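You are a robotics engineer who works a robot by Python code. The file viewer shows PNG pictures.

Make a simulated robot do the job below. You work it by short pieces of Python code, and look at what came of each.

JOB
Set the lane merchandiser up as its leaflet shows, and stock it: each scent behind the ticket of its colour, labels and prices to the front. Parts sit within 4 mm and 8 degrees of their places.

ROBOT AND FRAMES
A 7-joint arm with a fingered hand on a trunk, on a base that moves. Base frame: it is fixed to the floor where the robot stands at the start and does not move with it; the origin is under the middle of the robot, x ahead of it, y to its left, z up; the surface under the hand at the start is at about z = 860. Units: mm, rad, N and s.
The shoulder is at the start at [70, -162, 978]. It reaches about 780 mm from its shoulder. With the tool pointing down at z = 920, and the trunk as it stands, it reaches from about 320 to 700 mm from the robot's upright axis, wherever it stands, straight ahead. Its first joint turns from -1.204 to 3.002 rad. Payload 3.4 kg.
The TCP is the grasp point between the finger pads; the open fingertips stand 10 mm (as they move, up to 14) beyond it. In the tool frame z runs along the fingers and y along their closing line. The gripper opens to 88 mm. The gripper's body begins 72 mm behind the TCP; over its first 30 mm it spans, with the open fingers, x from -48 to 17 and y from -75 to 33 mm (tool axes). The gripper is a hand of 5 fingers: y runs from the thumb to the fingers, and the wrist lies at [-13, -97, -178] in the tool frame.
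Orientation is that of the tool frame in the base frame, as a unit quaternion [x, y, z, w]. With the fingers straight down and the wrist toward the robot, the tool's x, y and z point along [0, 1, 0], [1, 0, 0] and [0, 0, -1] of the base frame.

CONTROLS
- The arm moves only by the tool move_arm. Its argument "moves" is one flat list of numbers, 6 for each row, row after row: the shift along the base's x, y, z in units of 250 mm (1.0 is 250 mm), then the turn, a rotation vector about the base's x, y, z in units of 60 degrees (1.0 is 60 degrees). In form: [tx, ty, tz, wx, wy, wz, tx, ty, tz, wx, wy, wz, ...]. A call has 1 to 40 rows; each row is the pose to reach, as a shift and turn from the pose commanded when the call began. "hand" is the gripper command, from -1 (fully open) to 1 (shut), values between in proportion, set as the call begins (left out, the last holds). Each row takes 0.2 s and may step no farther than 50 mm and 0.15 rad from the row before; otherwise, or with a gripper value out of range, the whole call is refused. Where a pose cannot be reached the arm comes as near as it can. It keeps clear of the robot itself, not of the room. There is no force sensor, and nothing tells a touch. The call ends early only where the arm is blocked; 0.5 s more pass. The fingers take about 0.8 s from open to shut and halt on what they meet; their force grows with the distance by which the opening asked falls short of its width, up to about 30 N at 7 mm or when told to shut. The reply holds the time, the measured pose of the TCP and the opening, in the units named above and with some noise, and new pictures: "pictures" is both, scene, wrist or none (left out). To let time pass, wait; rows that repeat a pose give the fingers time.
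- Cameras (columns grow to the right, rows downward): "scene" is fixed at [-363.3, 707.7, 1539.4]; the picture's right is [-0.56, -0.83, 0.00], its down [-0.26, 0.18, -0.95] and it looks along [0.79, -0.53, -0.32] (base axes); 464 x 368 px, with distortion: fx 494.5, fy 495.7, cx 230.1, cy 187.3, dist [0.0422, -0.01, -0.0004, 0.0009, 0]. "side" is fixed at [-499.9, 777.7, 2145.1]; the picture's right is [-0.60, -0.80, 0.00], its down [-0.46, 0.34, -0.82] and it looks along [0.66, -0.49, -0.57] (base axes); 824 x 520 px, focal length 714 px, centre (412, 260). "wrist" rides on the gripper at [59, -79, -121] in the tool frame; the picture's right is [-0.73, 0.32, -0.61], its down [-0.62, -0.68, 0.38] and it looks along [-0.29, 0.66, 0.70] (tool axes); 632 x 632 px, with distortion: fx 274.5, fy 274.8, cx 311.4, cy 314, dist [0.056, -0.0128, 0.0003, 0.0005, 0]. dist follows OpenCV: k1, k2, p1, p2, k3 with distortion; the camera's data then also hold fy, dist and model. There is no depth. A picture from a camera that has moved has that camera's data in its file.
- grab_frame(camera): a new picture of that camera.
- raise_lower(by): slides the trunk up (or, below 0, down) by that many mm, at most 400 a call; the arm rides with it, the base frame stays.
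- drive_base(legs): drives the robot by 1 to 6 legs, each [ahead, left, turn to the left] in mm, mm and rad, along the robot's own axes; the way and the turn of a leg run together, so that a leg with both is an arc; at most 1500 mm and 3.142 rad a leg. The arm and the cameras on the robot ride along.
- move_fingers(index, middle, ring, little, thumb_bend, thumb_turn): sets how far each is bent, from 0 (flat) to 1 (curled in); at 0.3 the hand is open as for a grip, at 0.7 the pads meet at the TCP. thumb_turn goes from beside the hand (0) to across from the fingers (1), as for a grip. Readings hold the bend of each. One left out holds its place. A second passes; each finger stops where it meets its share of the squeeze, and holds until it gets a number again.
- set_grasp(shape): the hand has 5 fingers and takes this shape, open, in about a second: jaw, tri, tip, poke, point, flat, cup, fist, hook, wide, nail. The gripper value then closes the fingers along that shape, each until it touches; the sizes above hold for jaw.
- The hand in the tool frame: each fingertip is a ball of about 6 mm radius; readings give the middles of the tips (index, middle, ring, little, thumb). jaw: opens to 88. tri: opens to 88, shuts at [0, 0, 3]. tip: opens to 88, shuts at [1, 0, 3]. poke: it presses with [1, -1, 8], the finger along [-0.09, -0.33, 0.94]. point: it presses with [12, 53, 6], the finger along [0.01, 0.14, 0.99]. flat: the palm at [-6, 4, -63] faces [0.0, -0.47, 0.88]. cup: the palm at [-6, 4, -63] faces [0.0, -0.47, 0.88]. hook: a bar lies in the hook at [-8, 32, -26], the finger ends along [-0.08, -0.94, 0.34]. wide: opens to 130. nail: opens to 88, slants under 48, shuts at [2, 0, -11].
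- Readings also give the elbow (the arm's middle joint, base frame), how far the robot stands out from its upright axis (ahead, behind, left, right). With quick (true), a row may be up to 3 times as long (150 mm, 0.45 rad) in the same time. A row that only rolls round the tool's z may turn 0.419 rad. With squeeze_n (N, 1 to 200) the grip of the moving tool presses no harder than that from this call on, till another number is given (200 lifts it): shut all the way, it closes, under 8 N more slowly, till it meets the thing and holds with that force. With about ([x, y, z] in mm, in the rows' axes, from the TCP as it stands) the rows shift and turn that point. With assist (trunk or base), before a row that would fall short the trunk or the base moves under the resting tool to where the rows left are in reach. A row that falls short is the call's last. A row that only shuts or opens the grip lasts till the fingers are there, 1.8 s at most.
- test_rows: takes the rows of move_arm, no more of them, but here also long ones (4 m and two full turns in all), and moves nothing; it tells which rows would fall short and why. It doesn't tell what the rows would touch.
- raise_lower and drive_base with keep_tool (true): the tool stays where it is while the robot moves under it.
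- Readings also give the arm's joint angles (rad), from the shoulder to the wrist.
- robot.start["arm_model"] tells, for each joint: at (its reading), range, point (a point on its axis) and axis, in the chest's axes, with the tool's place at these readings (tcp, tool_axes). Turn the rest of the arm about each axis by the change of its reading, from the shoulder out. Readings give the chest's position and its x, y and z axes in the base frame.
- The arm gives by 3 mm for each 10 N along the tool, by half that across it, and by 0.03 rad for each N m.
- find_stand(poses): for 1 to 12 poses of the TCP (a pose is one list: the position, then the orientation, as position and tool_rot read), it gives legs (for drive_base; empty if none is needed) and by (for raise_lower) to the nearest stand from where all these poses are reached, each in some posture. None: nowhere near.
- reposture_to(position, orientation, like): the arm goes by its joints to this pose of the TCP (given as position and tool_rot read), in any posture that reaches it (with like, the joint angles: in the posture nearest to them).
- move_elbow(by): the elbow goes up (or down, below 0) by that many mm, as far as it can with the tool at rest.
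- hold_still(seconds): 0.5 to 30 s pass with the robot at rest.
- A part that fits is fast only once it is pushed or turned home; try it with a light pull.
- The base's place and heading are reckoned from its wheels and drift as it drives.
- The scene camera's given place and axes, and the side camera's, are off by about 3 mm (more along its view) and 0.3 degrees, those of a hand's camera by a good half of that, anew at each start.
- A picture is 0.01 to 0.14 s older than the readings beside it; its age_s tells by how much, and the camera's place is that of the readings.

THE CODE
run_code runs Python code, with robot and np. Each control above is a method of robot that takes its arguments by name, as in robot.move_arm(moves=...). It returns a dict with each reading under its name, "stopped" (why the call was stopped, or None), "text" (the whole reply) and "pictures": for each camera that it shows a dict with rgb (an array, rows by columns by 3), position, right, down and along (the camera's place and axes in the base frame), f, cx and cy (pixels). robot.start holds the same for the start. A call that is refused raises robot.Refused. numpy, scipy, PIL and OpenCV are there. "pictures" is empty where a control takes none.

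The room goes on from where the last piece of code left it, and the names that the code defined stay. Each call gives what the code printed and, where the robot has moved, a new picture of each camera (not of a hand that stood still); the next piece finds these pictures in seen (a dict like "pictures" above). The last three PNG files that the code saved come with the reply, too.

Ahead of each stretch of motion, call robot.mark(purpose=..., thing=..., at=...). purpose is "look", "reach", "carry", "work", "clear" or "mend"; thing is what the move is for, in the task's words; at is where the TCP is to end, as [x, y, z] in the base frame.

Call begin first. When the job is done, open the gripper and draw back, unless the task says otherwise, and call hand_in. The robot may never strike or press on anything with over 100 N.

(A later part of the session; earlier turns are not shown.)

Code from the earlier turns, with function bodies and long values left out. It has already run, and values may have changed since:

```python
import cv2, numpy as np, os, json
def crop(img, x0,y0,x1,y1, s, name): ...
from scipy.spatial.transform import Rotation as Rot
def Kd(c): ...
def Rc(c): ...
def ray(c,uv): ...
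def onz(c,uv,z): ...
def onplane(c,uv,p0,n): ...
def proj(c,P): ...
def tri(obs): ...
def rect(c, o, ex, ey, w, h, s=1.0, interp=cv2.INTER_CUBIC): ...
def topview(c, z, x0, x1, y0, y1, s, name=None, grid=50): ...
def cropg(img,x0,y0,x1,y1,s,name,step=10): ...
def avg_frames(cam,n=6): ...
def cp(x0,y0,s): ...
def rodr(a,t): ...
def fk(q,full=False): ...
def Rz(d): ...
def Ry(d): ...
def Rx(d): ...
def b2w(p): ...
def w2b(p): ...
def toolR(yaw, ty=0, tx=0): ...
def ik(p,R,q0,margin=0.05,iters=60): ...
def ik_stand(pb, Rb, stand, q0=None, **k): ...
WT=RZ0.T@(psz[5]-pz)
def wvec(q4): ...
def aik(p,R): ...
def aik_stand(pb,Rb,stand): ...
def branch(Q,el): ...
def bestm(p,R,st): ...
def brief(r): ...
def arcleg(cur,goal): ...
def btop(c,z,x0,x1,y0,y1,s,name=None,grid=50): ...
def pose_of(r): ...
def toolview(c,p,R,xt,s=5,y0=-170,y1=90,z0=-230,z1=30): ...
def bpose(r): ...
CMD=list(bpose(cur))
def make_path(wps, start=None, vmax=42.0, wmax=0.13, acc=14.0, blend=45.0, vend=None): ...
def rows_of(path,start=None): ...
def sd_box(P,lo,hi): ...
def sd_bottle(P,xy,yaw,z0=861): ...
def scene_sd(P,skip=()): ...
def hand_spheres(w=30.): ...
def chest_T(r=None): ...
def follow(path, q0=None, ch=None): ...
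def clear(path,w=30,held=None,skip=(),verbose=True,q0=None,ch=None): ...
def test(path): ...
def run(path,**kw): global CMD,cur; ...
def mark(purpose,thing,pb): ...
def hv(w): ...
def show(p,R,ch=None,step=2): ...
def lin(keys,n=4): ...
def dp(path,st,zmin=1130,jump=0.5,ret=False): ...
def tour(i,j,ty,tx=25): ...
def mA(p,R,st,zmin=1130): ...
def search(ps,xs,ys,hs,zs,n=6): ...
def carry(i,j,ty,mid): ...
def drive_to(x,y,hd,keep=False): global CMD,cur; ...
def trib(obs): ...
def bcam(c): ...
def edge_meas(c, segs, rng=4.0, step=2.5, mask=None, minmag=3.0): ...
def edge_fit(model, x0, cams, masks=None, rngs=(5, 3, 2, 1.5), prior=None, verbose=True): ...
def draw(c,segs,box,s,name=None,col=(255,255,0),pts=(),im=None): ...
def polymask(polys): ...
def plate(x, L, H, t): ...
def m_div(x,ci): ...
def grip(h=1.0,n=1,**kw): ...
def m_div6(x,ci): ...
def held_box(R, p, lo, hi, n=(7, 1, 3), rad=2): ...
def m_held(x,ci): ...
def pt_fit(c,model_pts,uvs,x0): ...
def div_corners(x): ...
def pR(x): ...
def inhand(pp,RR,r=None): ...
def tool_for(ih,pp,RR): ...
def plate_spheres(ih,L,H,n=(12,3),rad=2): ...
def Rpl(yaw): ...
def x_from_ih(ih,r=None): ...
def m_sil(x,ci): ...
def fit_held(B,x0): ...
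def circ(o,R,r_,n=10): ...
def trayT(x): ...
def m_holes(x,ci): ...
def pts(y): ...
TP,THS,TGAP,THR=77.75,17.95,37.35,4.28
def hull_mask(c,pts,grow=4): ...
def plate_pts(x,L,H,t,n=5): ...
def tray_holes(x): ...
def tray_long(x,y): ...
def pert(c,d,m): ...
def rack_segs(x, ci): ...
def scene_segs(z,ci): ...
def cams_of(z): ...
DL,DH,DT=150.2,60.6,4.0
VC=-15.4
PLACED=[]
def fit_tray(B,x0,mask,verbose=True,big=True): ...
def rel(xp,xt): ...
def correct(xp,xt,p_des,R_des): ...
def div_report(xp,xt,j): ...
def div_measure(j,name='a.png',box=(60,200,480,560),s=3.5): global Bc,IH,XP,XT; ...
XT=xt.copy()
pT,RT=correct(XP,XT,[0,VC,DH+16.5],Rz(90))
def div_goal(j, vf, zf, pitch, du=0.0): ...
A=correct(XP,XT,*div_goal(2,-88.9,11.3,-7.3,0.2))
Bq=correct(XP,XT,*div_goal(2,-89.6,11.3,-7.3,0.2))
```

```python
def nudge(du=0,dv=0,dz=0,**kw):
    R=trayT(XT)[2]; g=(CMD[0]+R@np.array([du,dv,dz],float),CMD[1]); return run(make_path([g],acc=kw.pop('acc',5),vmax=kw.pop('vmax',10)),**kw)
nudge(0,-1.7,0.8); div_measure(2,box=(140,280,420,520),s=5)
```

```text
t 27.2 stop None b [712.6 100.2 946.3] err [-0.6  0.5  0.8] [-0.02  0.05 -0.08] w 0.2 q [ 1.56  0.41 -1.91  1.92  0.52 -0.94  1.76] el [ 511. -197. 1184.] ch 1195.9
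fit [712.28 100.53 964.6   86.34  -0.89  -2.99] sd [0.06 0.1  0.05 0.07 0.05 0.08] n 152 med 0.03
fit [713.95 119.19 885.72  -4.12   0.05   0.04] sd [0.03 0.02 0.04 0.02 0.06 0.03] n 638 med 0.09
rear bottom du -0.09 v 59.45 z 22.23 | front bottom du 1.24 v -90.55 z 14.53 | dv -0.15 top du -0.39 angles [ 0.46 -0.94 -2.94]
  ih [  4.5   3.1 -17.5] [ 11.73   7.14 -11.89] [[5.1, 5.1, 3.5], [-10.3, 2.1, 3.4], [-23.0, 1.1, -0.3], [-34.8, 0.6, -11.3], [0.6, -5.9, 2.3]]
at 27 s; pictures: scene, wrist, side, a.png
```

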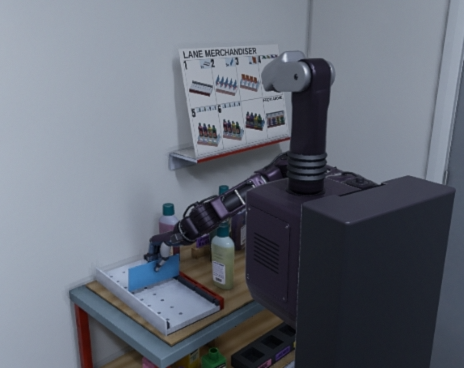

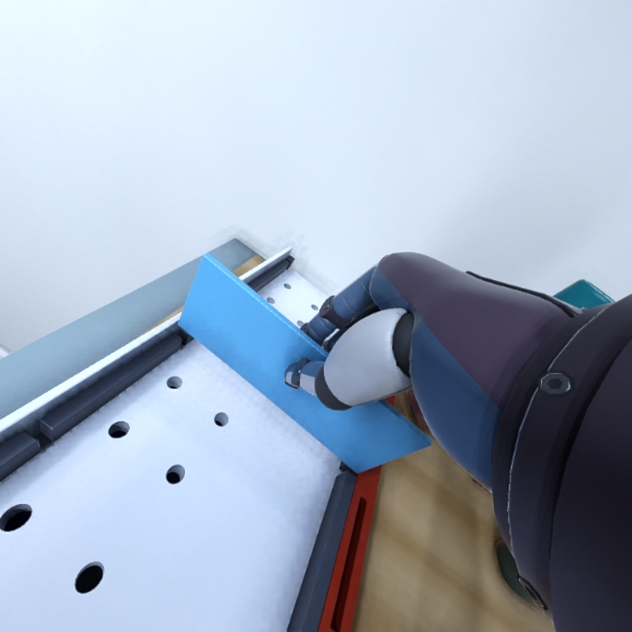

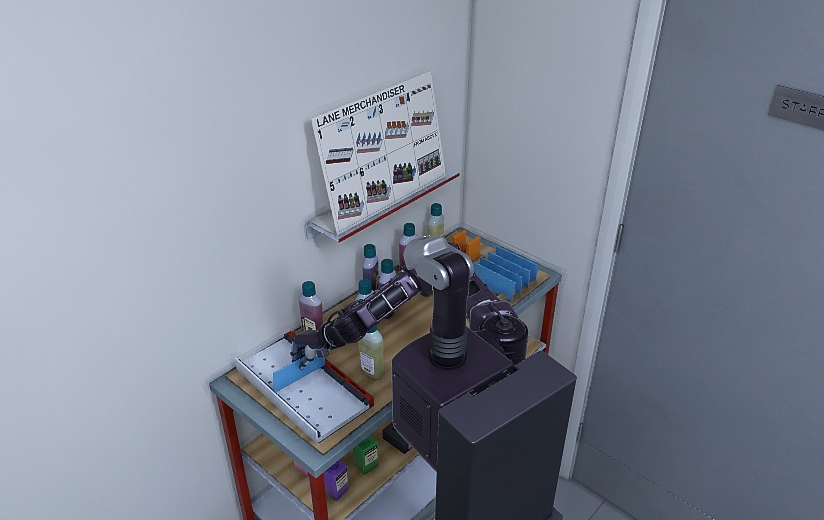

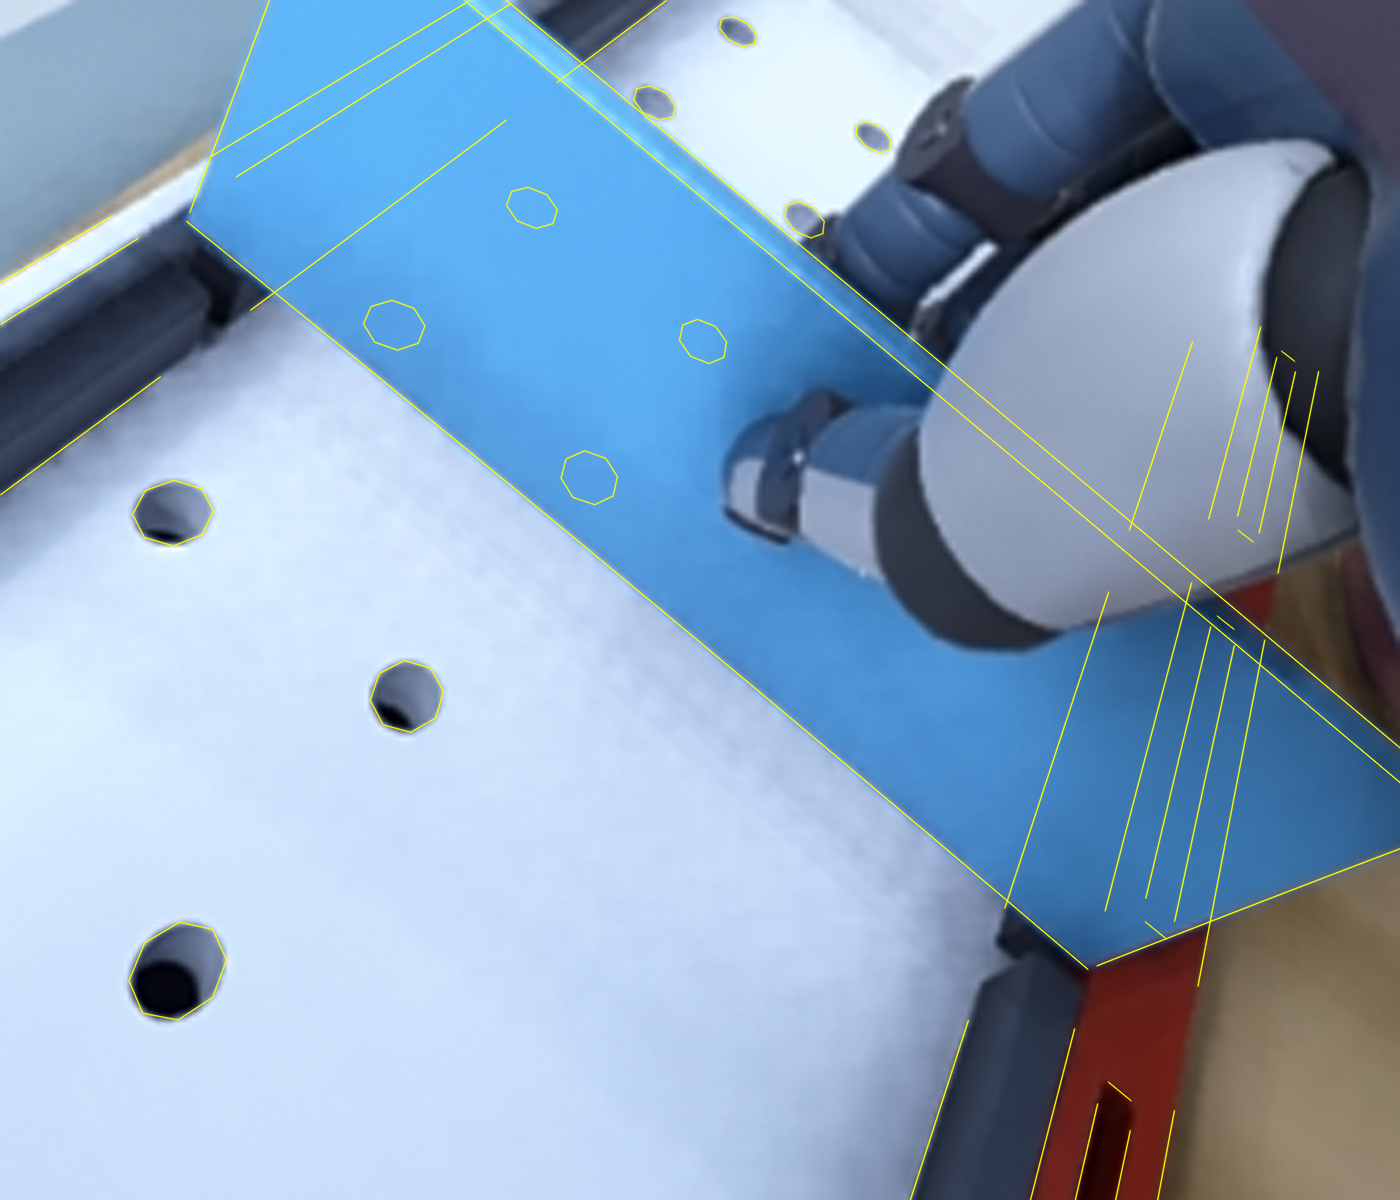

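```python
mark('carry','first divider',[711,101,930])
A=correct(XP,XT,*div_goal(2,-90.3,15.6,0,0.0))
run(make_path([A],acc=4)); div_measure(2,box=(140,280,420,520),s=5)
```

```text
t 28.5 stop None b [714.3 101.8 942.7] err [ 0.8 -0.4 -0.2] [-0.03  0.2   0.09] w 0.2 q [ 1.58  0.37 -1.92  1.9   0.57 -0.97  1.73] el [ 517. -189. 1184.] ch 1195.9
fit [714.29 103.21 962.81  86.28  -0.15  -0.38] sd [0.06 0.1  0.06 0.07 0.05 0.08] n 152 med 0.03
fit [715.17 118.45 886.44  -4.24   0.     0.13] sd [0.03 0.02 0.04 0.01 0.05 0.03] n 669 med 0.1
rear bottom du -0.32 v 60.23 z 16.26 | front bottom du 1.07 v -89.96 z 15.27 | dv 0.53 top du 0.08 angles [ 0.53 -0.28 -0.38]
  ih [  5.    3.3 -19.3] [ 11.42   6.85 -11.5 ] [[5.1, 5.1, 3.5], [-8.3, 3.2, 2.7], [-23.0, 1.1, -0.3], [-34.8, 0.6, -11.3], [0.6, -5.9, 2.3]]
at 29 s; pictures: scene, wrist, side, a.png
```

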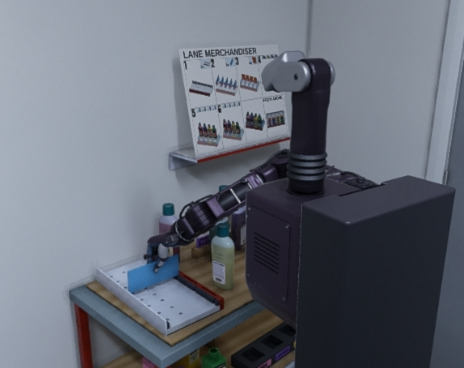

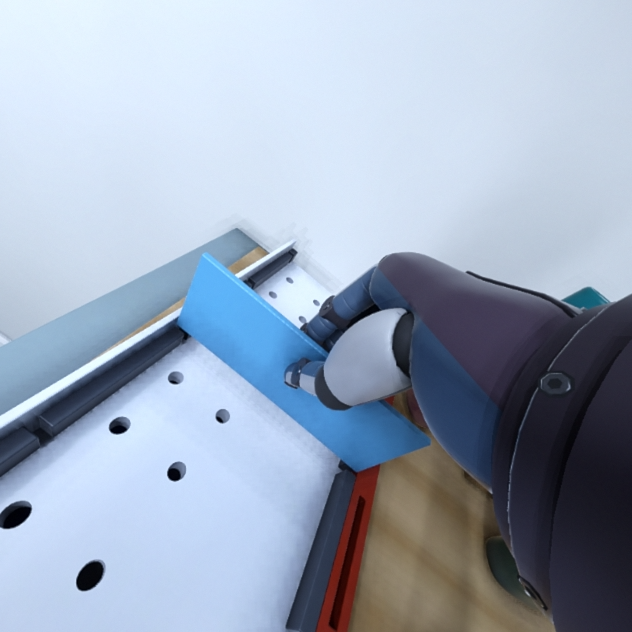

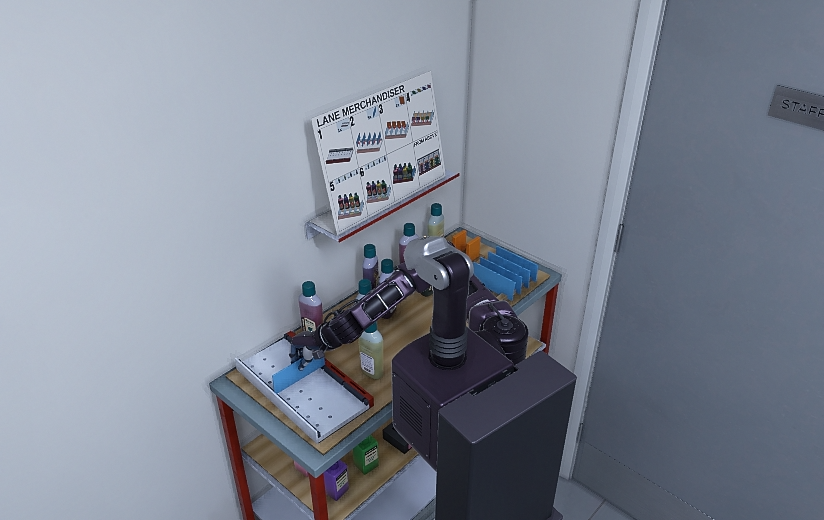

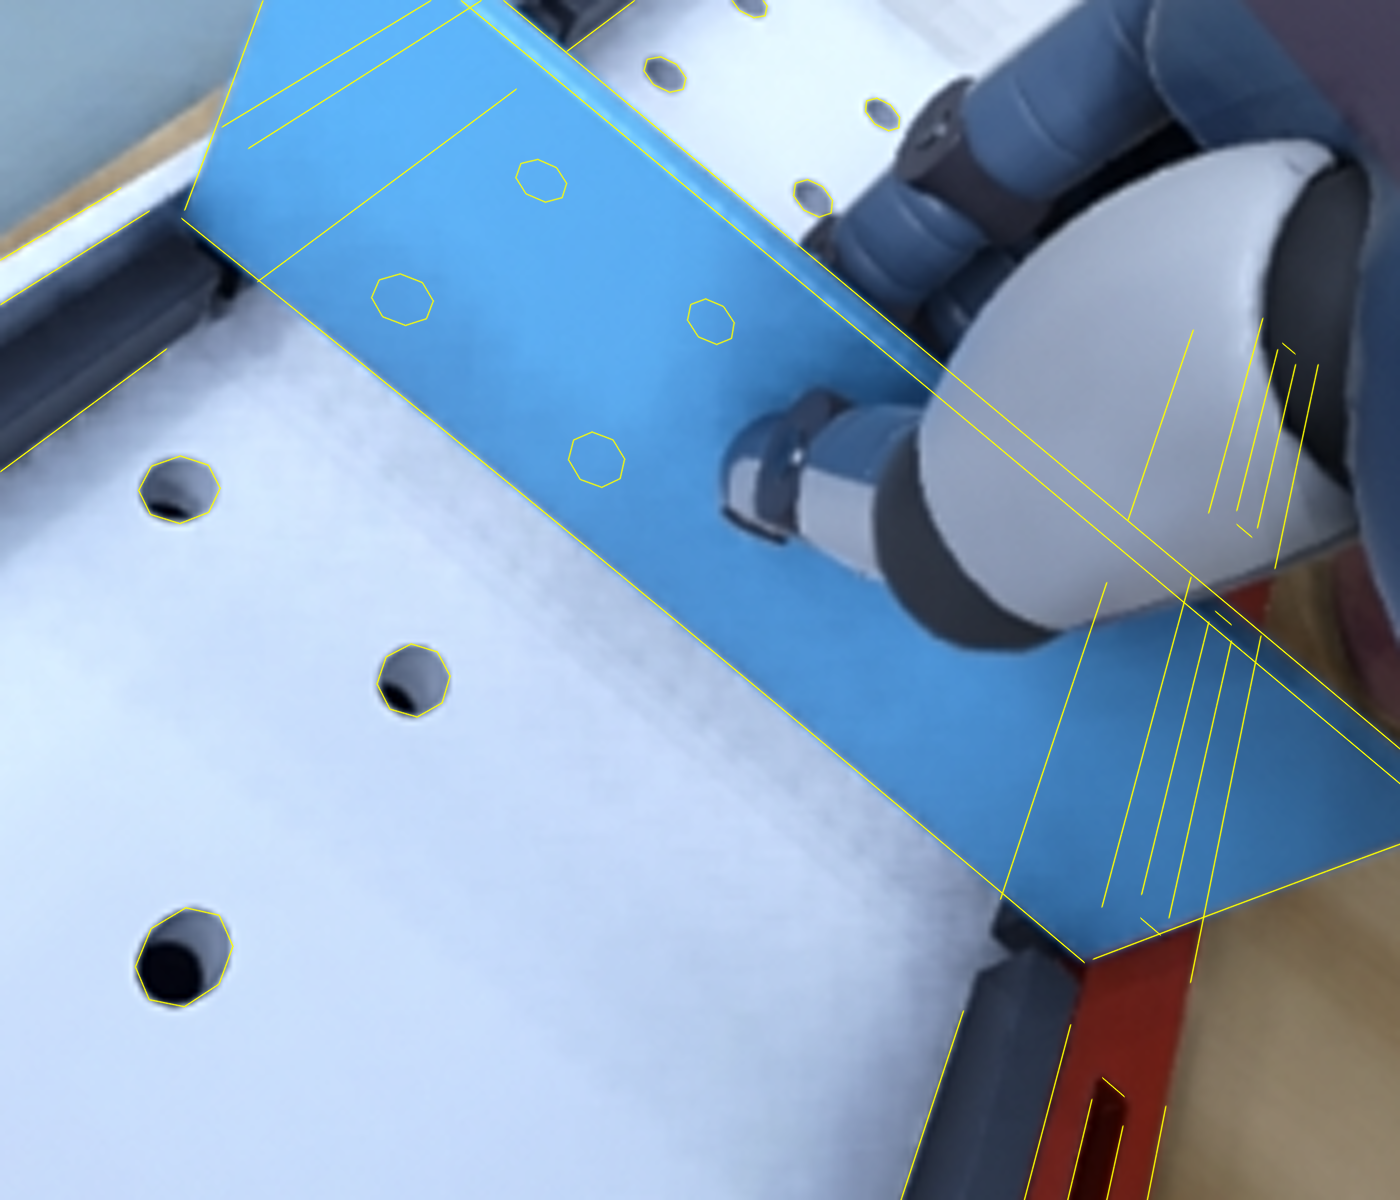

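```python
A=correct(XP,XT,*div_goal(2,-90.2,15.8,0,-0.1)); Bq=(A[0]-[0,0,6],A[1])
run([A,A]+make_path([Bq],start=A,acc=3)); div_measure(2,box=(140,280,420,520),s=5)
```

```text
t 30.1 stop None b [713.3 102.4 937.4] err [0.1 0.2 0.5] [-0.22 -0.11  0.07] w 0.2 q [ 1.56  0.36 -1.93  1.89  0.56 -0.99  1.73] el [ 516. -186. 1184.] ch 1195.9
fit [711.95 104.06 955.97  85.33  -1.27   0.79] sd [0.06 0.1  0.06 0.07 0.05 0.08] n 146 med 0.03
fit [714.04 118.47 885.48  -4.27   0.05   0.04] sd [0.03 0.02 0.04 0.01 0.05 0.03] n 685 med 0.11
rear bottom du 0.88 v 59.73 z 8.81 | front bottom du -0.24 v -90.45 z 11.03 | dv 0.04 top du -1.05 angles [-0.41 -1.31  0.85]
  ih [  4.9   1.8 -17.9] [ 11.62   5.71 -12.16] [[4.8, 3.8, 2.7], [-8.3, 3.2, 2.7], [-23.0, 1.1, -0.3], [-34.0, -0.8, -12.4], [0.6, -5.9, 2.3]]
at 30 s; pictures: scene, wrist, side, a.png
```

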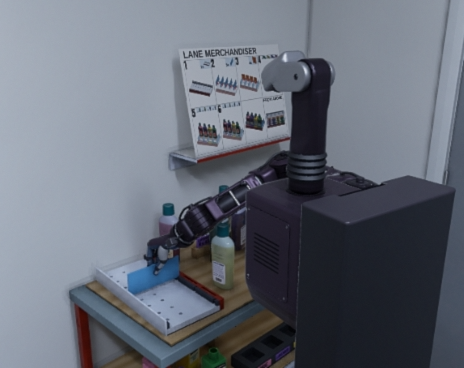

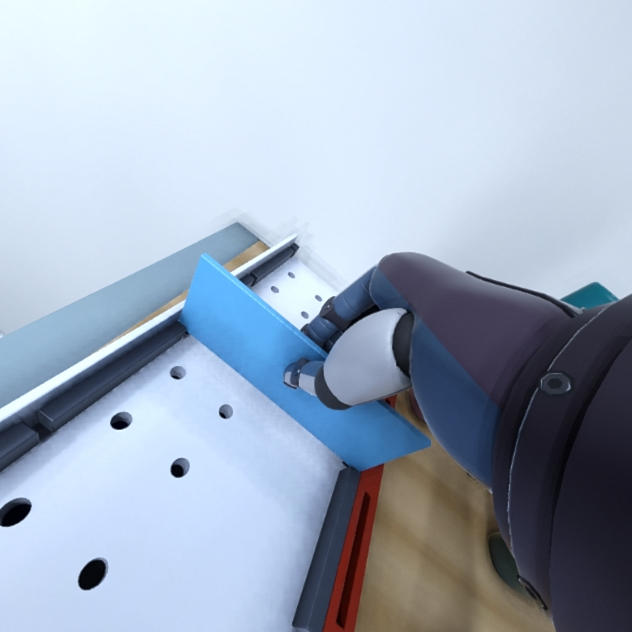

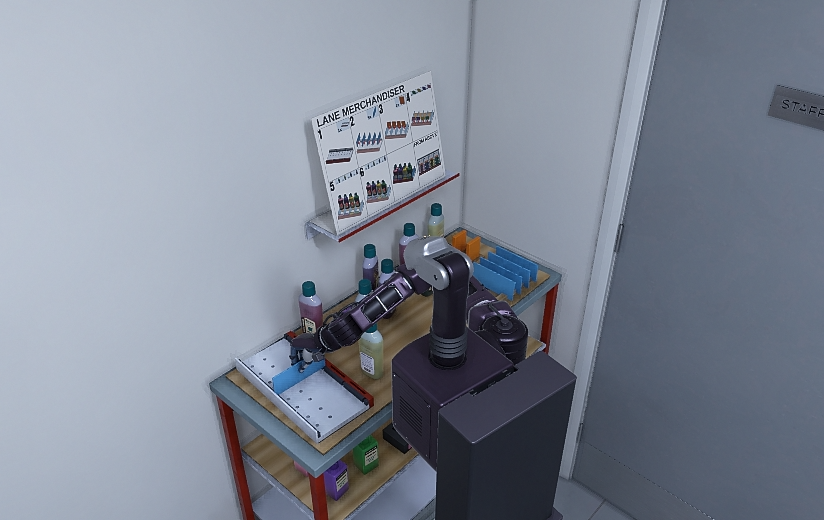

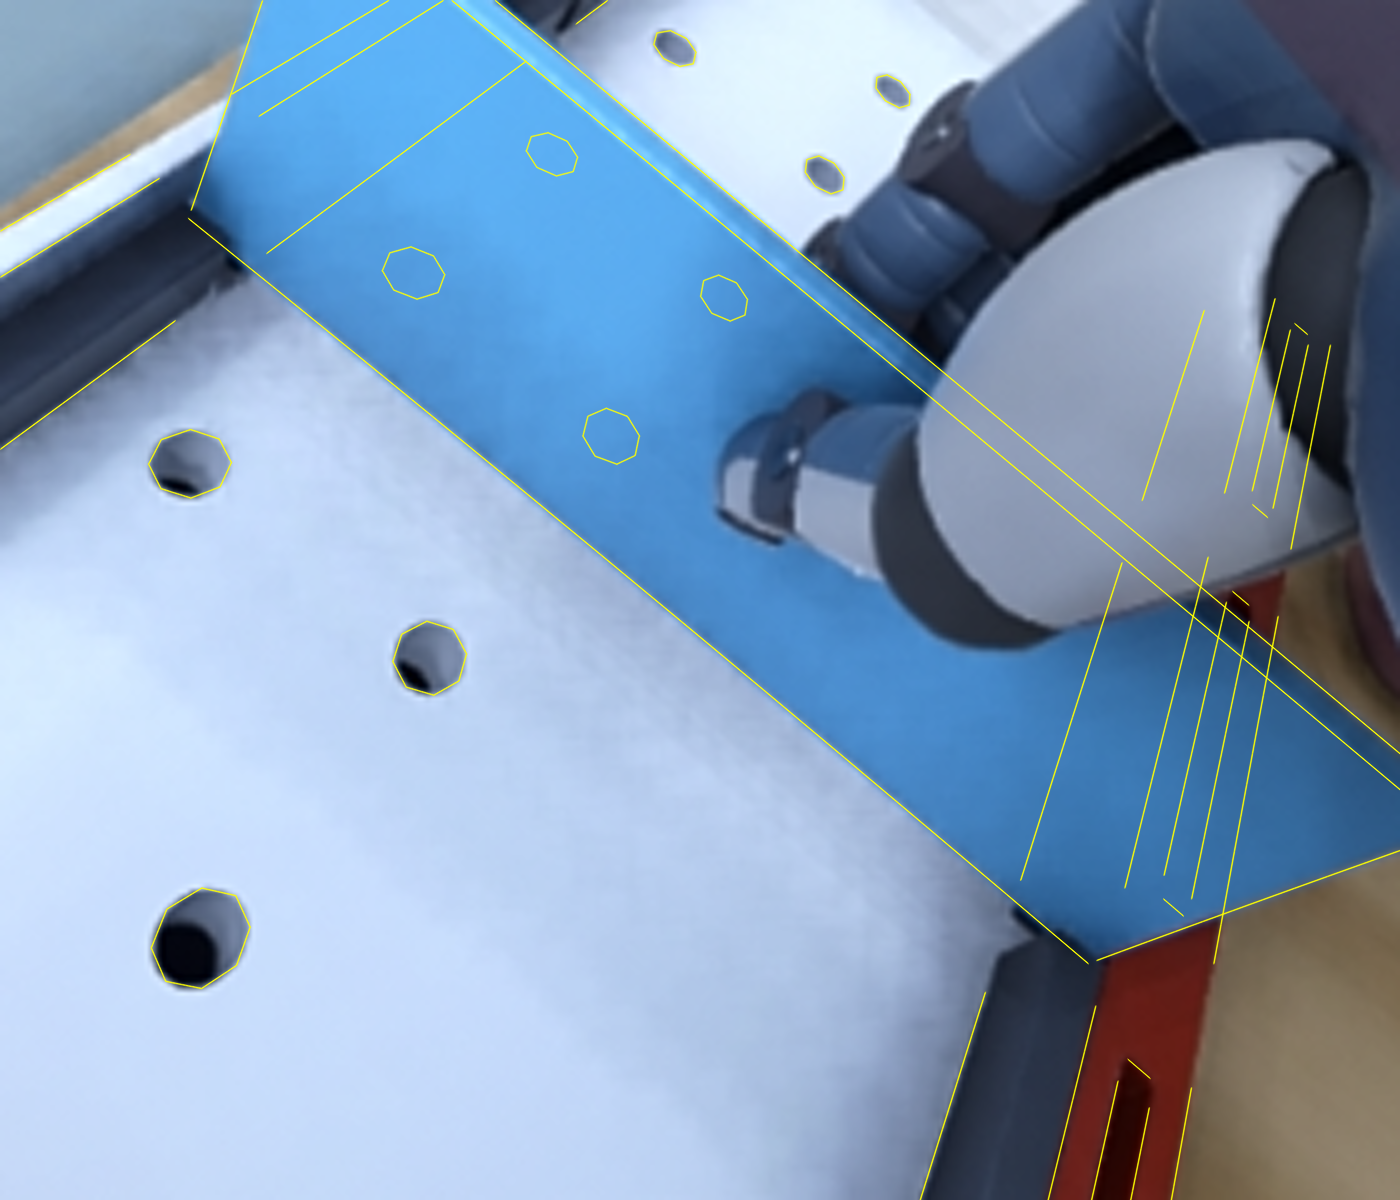

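```python
mark('work','first divider',[713,102,925])
A=correct(XP,XT,*div_goal(2,-90.4,-3.0,0,0.2))
run(make_path([A],acc=4,vmax=6)); div_measure(2,box=(140,280,420,520),s=5)
```

```text
t 31.2 stop None b [714.6 102.2 928.4] err [0.6 0.6 4.4] [ 0.17 -0.3   0.03] w 0.2 q [ 1.53  0.37 -1.92  1.86  0.56 -0.95  1.72] el [ 516. -186. 1176.] ch 1195.6
fit [714.02 102.18 945.34  85.44  -0.34   0.22] sd [0.06 0.12 0.06 0.09 0.05 0.1 ] n 138 med 0.03
fit [714.97 117.52 884.46  -4.29  -0.01   0.08] sd [0.03 0.02 0.03 0.01 0.05 0.02] n 718 med 0.11
rear bottom du 0.91 v 59.49 z 0.00 | front bottom du 0.20 v -90.71 z 0.56 | dv -0.21 top du 0.12 angles [-0.27 -0.41  0.21]
  ih [  3.3   1.9 -16.5] [ 11.81   5.45 -12.85] [[4.8, 3.8, 2.7], [-7.6, 2.1, 3.1], [-23.0, 1.1, -0.3], [-34.0, -0.8, -12.4], [0.6, -5.9, 2.3]]
at 31 s; pictures: scene, wrist, side, a.png
```

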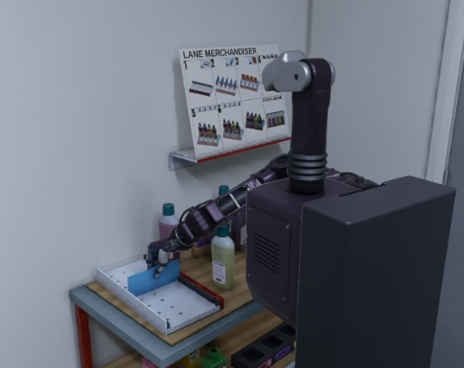

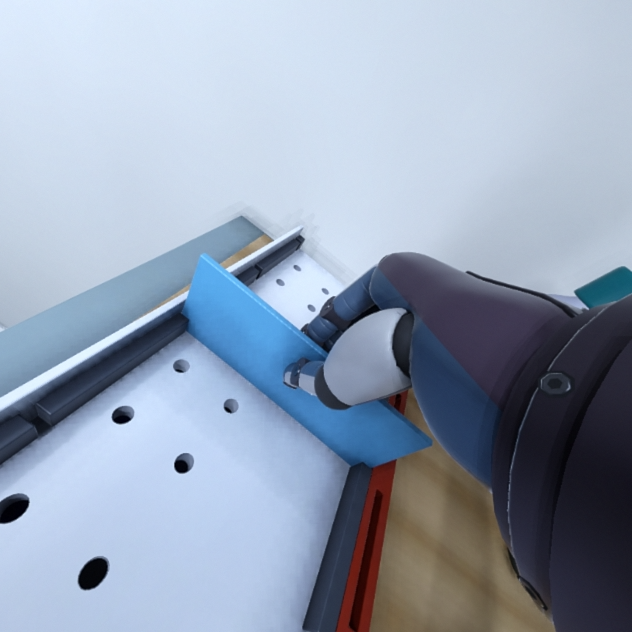

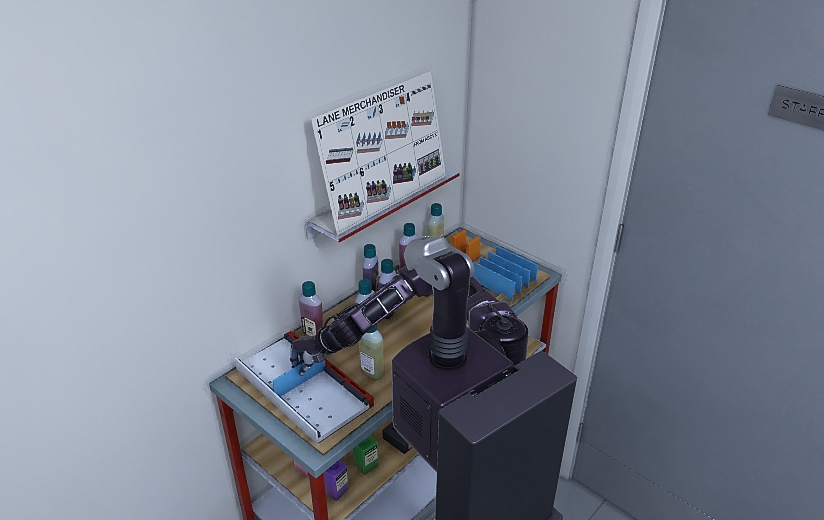

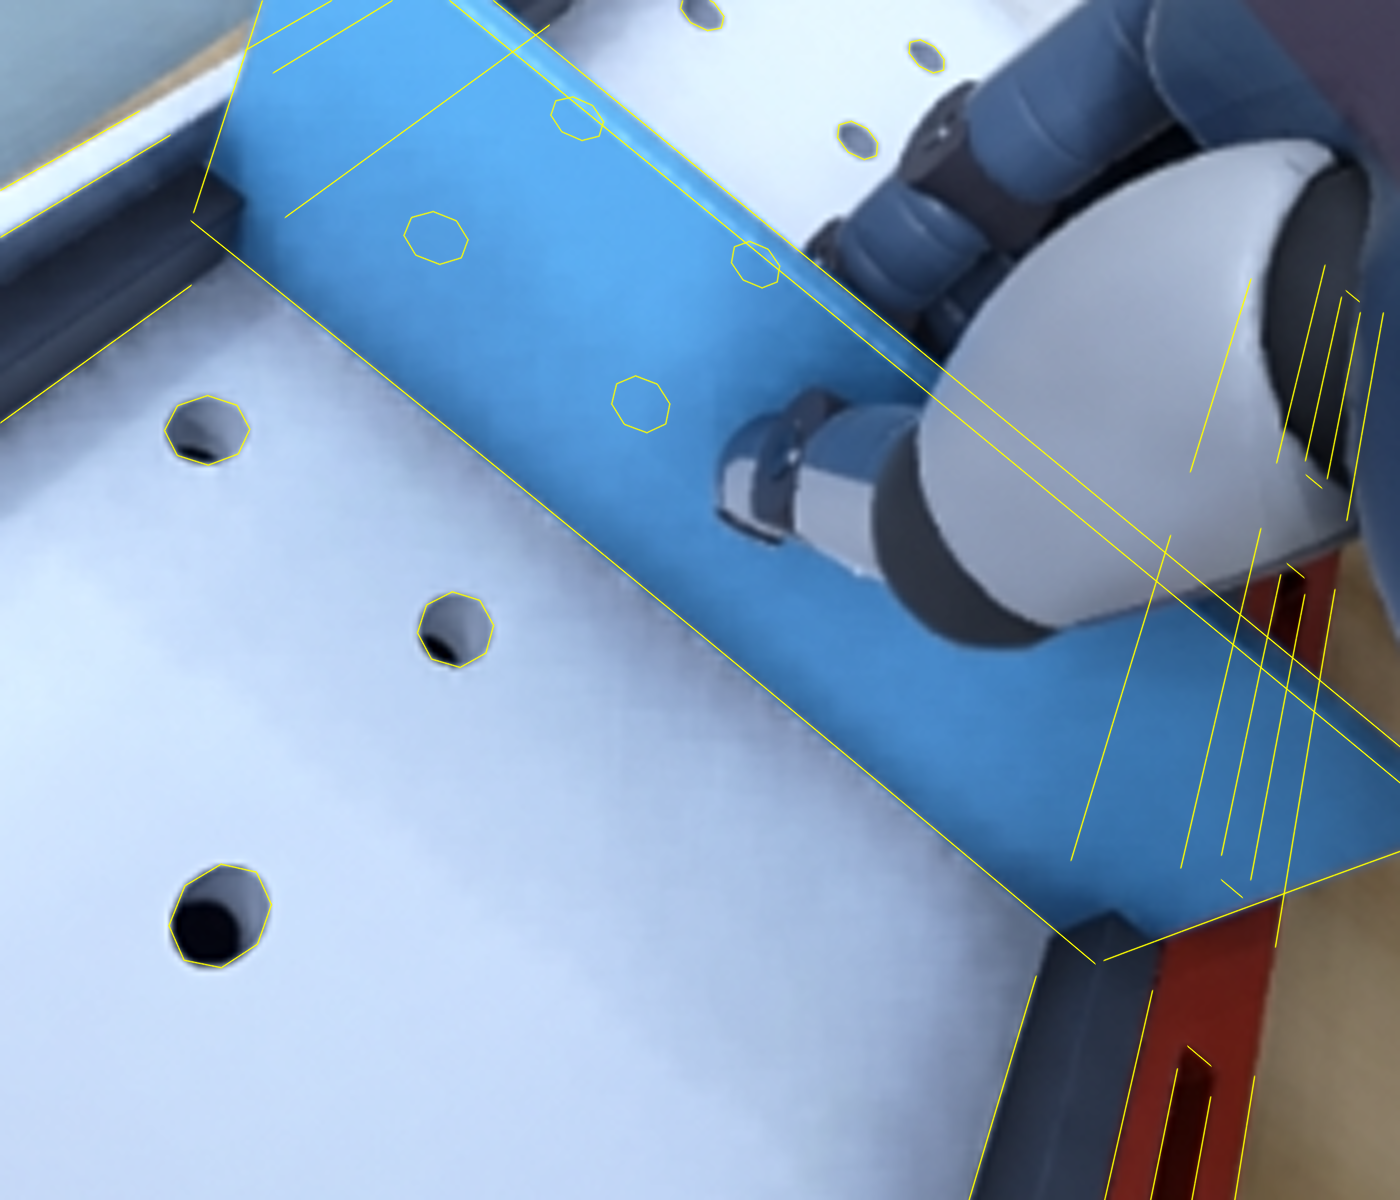

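```python
nudge(0,0,6.5); div_measure(2,box=(140,280,420,520),s=3)
```

```text
t 32.1 stop None b [713.7 102.5 930.7] err [-0.2  0.9  0.2] [ 0.11 -0.04 -0.11] w 0.2 q [ 1.54  0.37 -1.92  1.87  0.57 -0.95  1.71] el [ 515. -191. 1181.] ch 1196.6
fit [714.45 102.6  950.14  85.43  -0.01  -0.73] sd [0.06 0.11 0.06 0.08 0.05 0.09] n 143 med 0.03
fit [715.36 119.31 886.49  -4.16   0.03   0.05] sd [0.03 0.02 0.03 0.01 0.04 0.03] n 711 med 0.11
rear bottom du 0.86 v 59.13 z 3.98 | front bottom du -0.21 v -91.05 z 2.14 | dv -0.56 top du 0.26 angles [-0.41 -0.05 -0.7 ]
  ih [  3.7   3.4 -18.8] [ 11.7    5.55 -11.81] [[5.0, 5.3, 3.3], [-11.0, 2.4, 3.9], [-23.0, 1.1, -0.3], [-34.7, -0.4, -10.9], [0.6, -5.9, 2.3]]
at 32 s; pictures: scene, wrist, side, a.png
```

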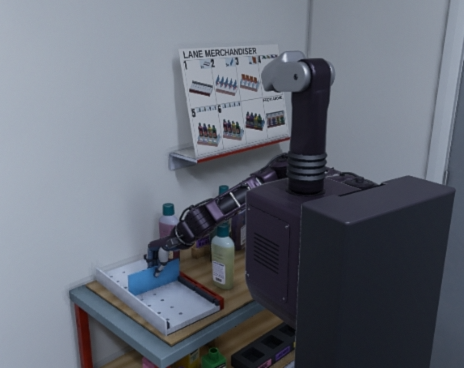

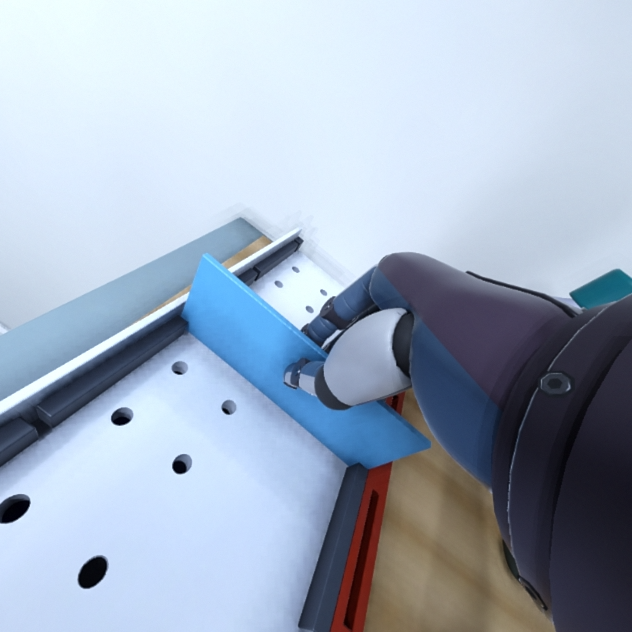

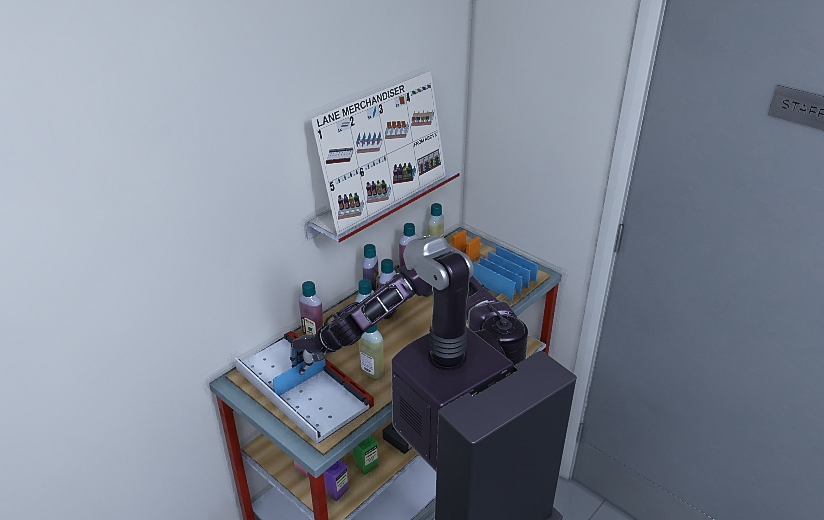

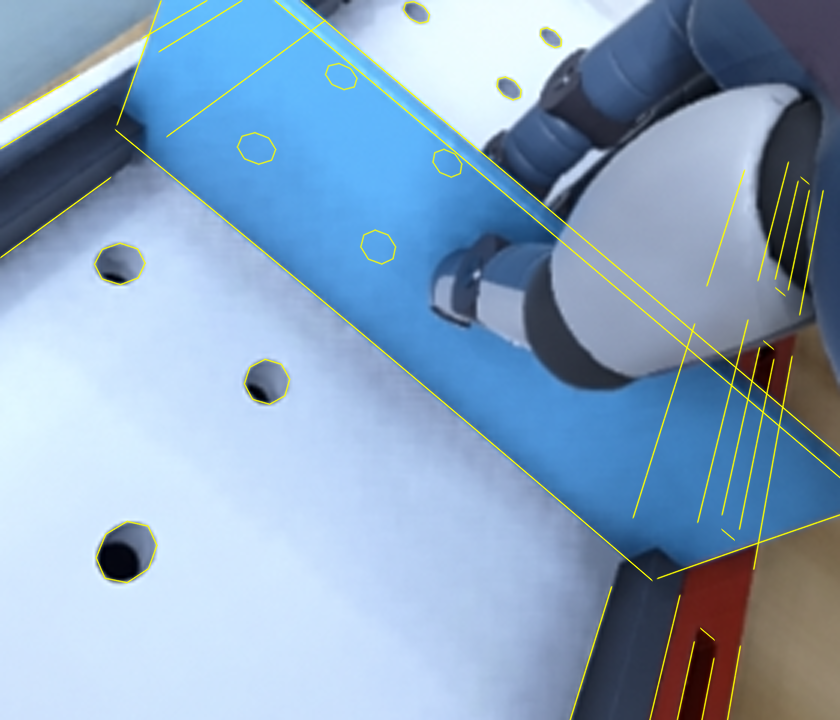

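```python
p0=CMD[0].copy(); R0=CMD[1]
up=(p0+[0,0.3,7.5],R0); dn=(p0+[0,0.3,-10.5],R0)
run(make_path([up],acc=6)+make_path([dn],start=up,acc=5,vmax=8)+[dn]); div_measure(2,box=(140,280,420,520),s=3)
```

```text
t 33.9 stop None b [713.  102.5 927. ] err [-1.   0.5  7. ] [ 0.25 -0.4   0.12] w 0.2 q [ 1.56  0.37 -1.94  1.87  0.57 -0.94  1.74] el [ 521. -189. 1175.] ch 1189.9
fit [713.75 103.57 947.28  85.43  -1.03   0.13] sd [0.06 0.12 0.06 0.09 0.05 0.1 ] n 138 med 0.02
fit [715.49 118.74 886.42  -4.18   0.1    0.09] sd [0.02 0.02 0.03 0.01 0.04 0.02] n 727 med 0.11
rear bottom du 0.98 v 59.70 z 0.00 | front bottom du -0.05 v -90.50 z 0.60 | dv -0.00 top du -0.71 angles [-0.39 -1.12  0.23]
  ih [  4.9   3.8 -19.4] [ 11.78   4.84 -12.85] [[5.0, 5.3, 3.3], [-10.1, 1.8, 2.8], [-23.0, 1.1, -0.3], [-34.2, -1.1, -12.1], [0.6, -5.9, 2.3]]
at 34 s; pictures: scene, wrist, side, a.png
```

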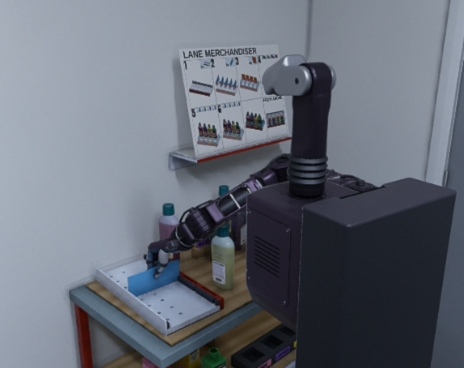

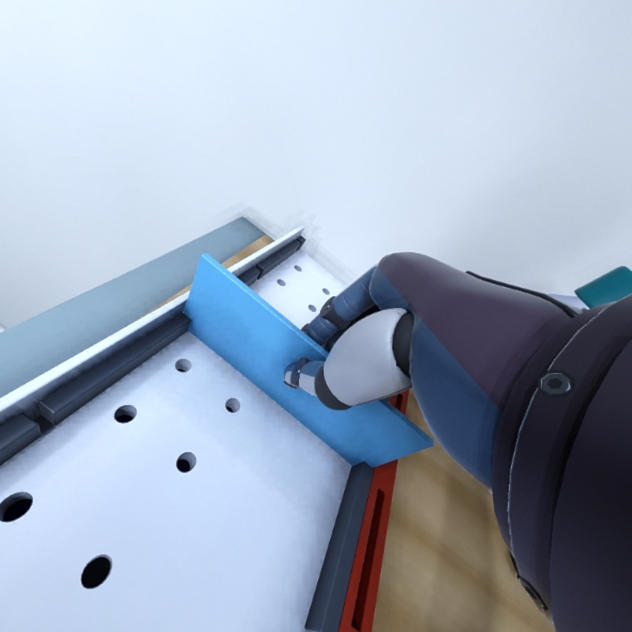

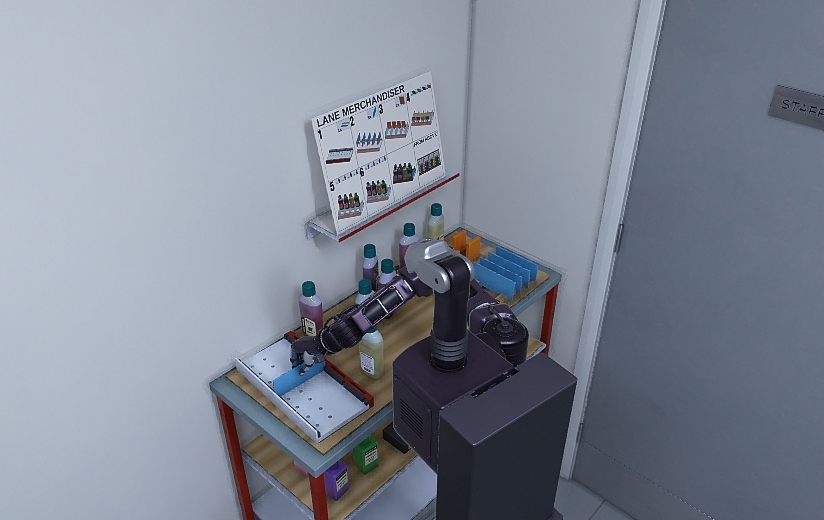

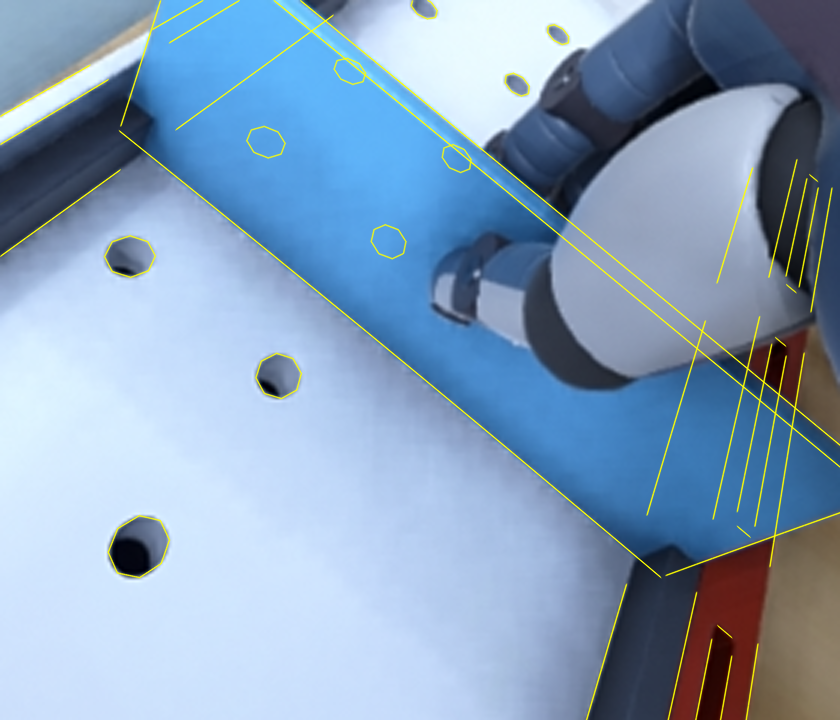

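```python
nudge(0,0,8.6); div_measure(2,box=(140,280,420,520),s=3)
```

```text
t 34.6 stop None b [712.2 102.9 928.8] err [-1.7  1.   0.2] [0.35 0.02 0.07] w 0.2 q [ 1.57  0.37 -1.93  1.88  0.58 -0.95  1.73] el [ 518. -187. 1176.] ch 1189.3
fit [713.21 103.15 947.4   85.49  -1.29   0.66] sd [0.06 0.12 0.06 0.09 0.05 0.1 ] n 138 med 0.03
fit [715.17 118.47 885.83  -4.17   0.02   0.04] sd [0.03 0.02 0.03 0.01 0.05 0.02] n 719 med 0.1
rear bottom du 0.98 v 58.96 z 0.10 | front bottom du 0.04 v -91.22 z 1.89 | dv -0.73 top du -0.89 angles [-0.34 -1.33  0.68]
  ih [  3.8   3.5 -17.9] [ 11.52   4.2  -13.41] [[5.0, 5.3, 3.3], [-9.7, 2.6, 3.4], [-23.0, 1.1, -0.3], [-34.2, -1.1, -12.1], [0.6, -5.9, 2.3]]
at 35 s; pictures: scene, wrist, side, a.png
```

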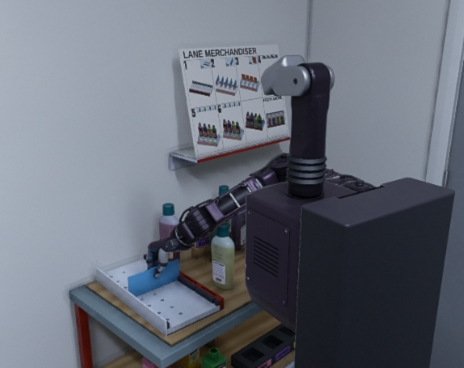

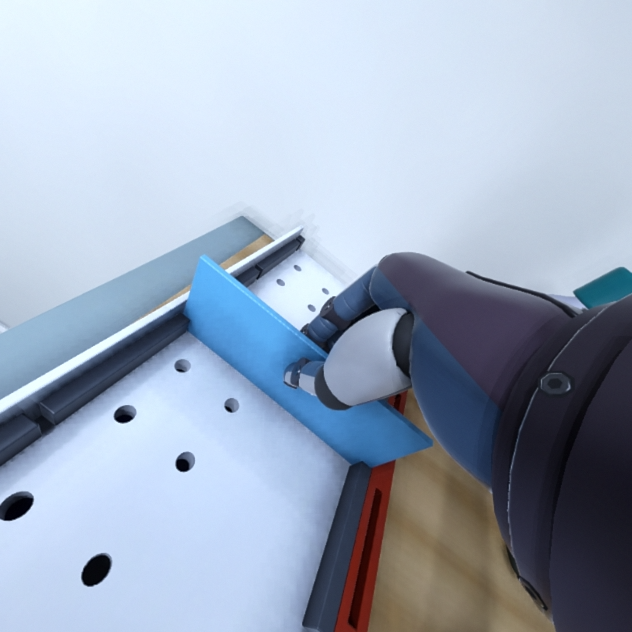

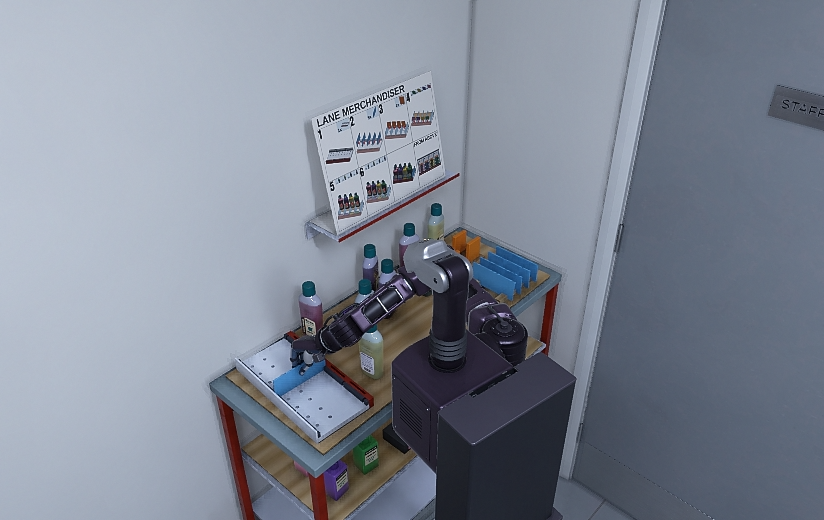

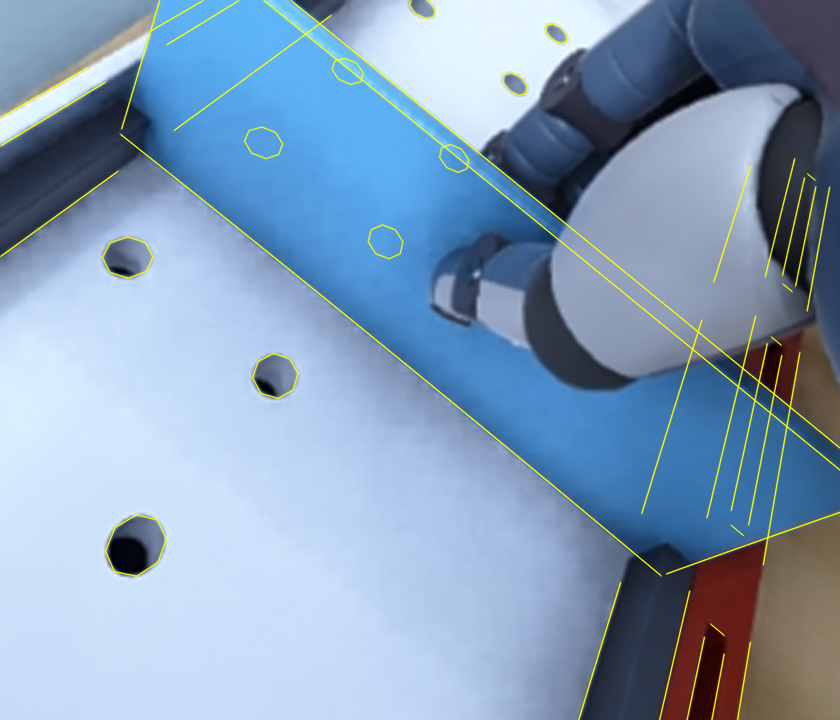

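```python
DG=np.diag([1,-1,-1.])
def ihR(a,b,c): return Rot.from_euler('ZXY',[a,b,c],degrees=True).as_matrix()@DG
VC=-15.5; DU=0.3
mark('carry','first divider',CMD[0]-[0,0,2])
nudge(0.5,0.3,-2.2)
mark('clear','first divider',CMD[0]+[0,0,60])
grip(hv(18))
def div_pts_tray(j): return [np.array([(j-2)*TP+a,VC+b*DL/2,c*DH]) for a in(-4,4) for b in np.linspace(-1,1,5) for c in(0,.5,1)]
PLACED.append(div_pts_tray(2))
RP=Rz(-0.3)@ihR(0,7,-15).T; print(RP@WT)
Rnow=CMD[1]
path=make_path([(CMD[0]+[0,0,70],Rnow,40),([705,40,1110],Rnow,70),([680,-240,1115],Rz(55)@RP,120),([610,-500,1080],RP,70),([605,-530.5,965],RP)],acc=12)
clear(path,18,skip=('top',)); test(path)
```

```text
t 35.3 stop None b [712.3 102.  928.7] err [-2.2 -0.2  2.3] [0.35 0.02 0.07] w 0.2 q [ 1.56  0.37 -1.93  1.87  0.58 -0.95  1.73] el [ 516. -190. 1176.] ch 1189.6
t 36.4 stop None b [715.2 101.7 928. ] err [ 0.7 -0.4  1.6] [ 0.26 -0.06  0.06] w 18.8 q [ 1.56  0.37 -1.93  1.87  0.58 -0.95  1.73] el [ 516. -190. 1176.] ch 1189.5
  tips [[5.4, 15.1, 3.2], [-9.5, 14.5, 2.9], [-23.2, 14.6, 0.0], [-35.8, 15.8, -10.6], [-0.3, -15.7, 2.3]] [0.62, 0.62, 0.62, 0.63, 0.61, 1.0]
[-54.13 118.13 155.8 ]
rows 24 clear: arm-yel1 35@0, hand-yel1 44@0, hand-green1 61@9, hand-ledge 67@7, hand-purp1 76@12, hand-green2 80@23
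  min margin 0.12, max dq 0.14 q end [ 1.88  1.22 -2.28  1.33  0.9  -1.03  1.95] elbow [ 312. -349. 1210.]
  test: every row is in reach
at 36 s; pictures: scene, wrist, side
```

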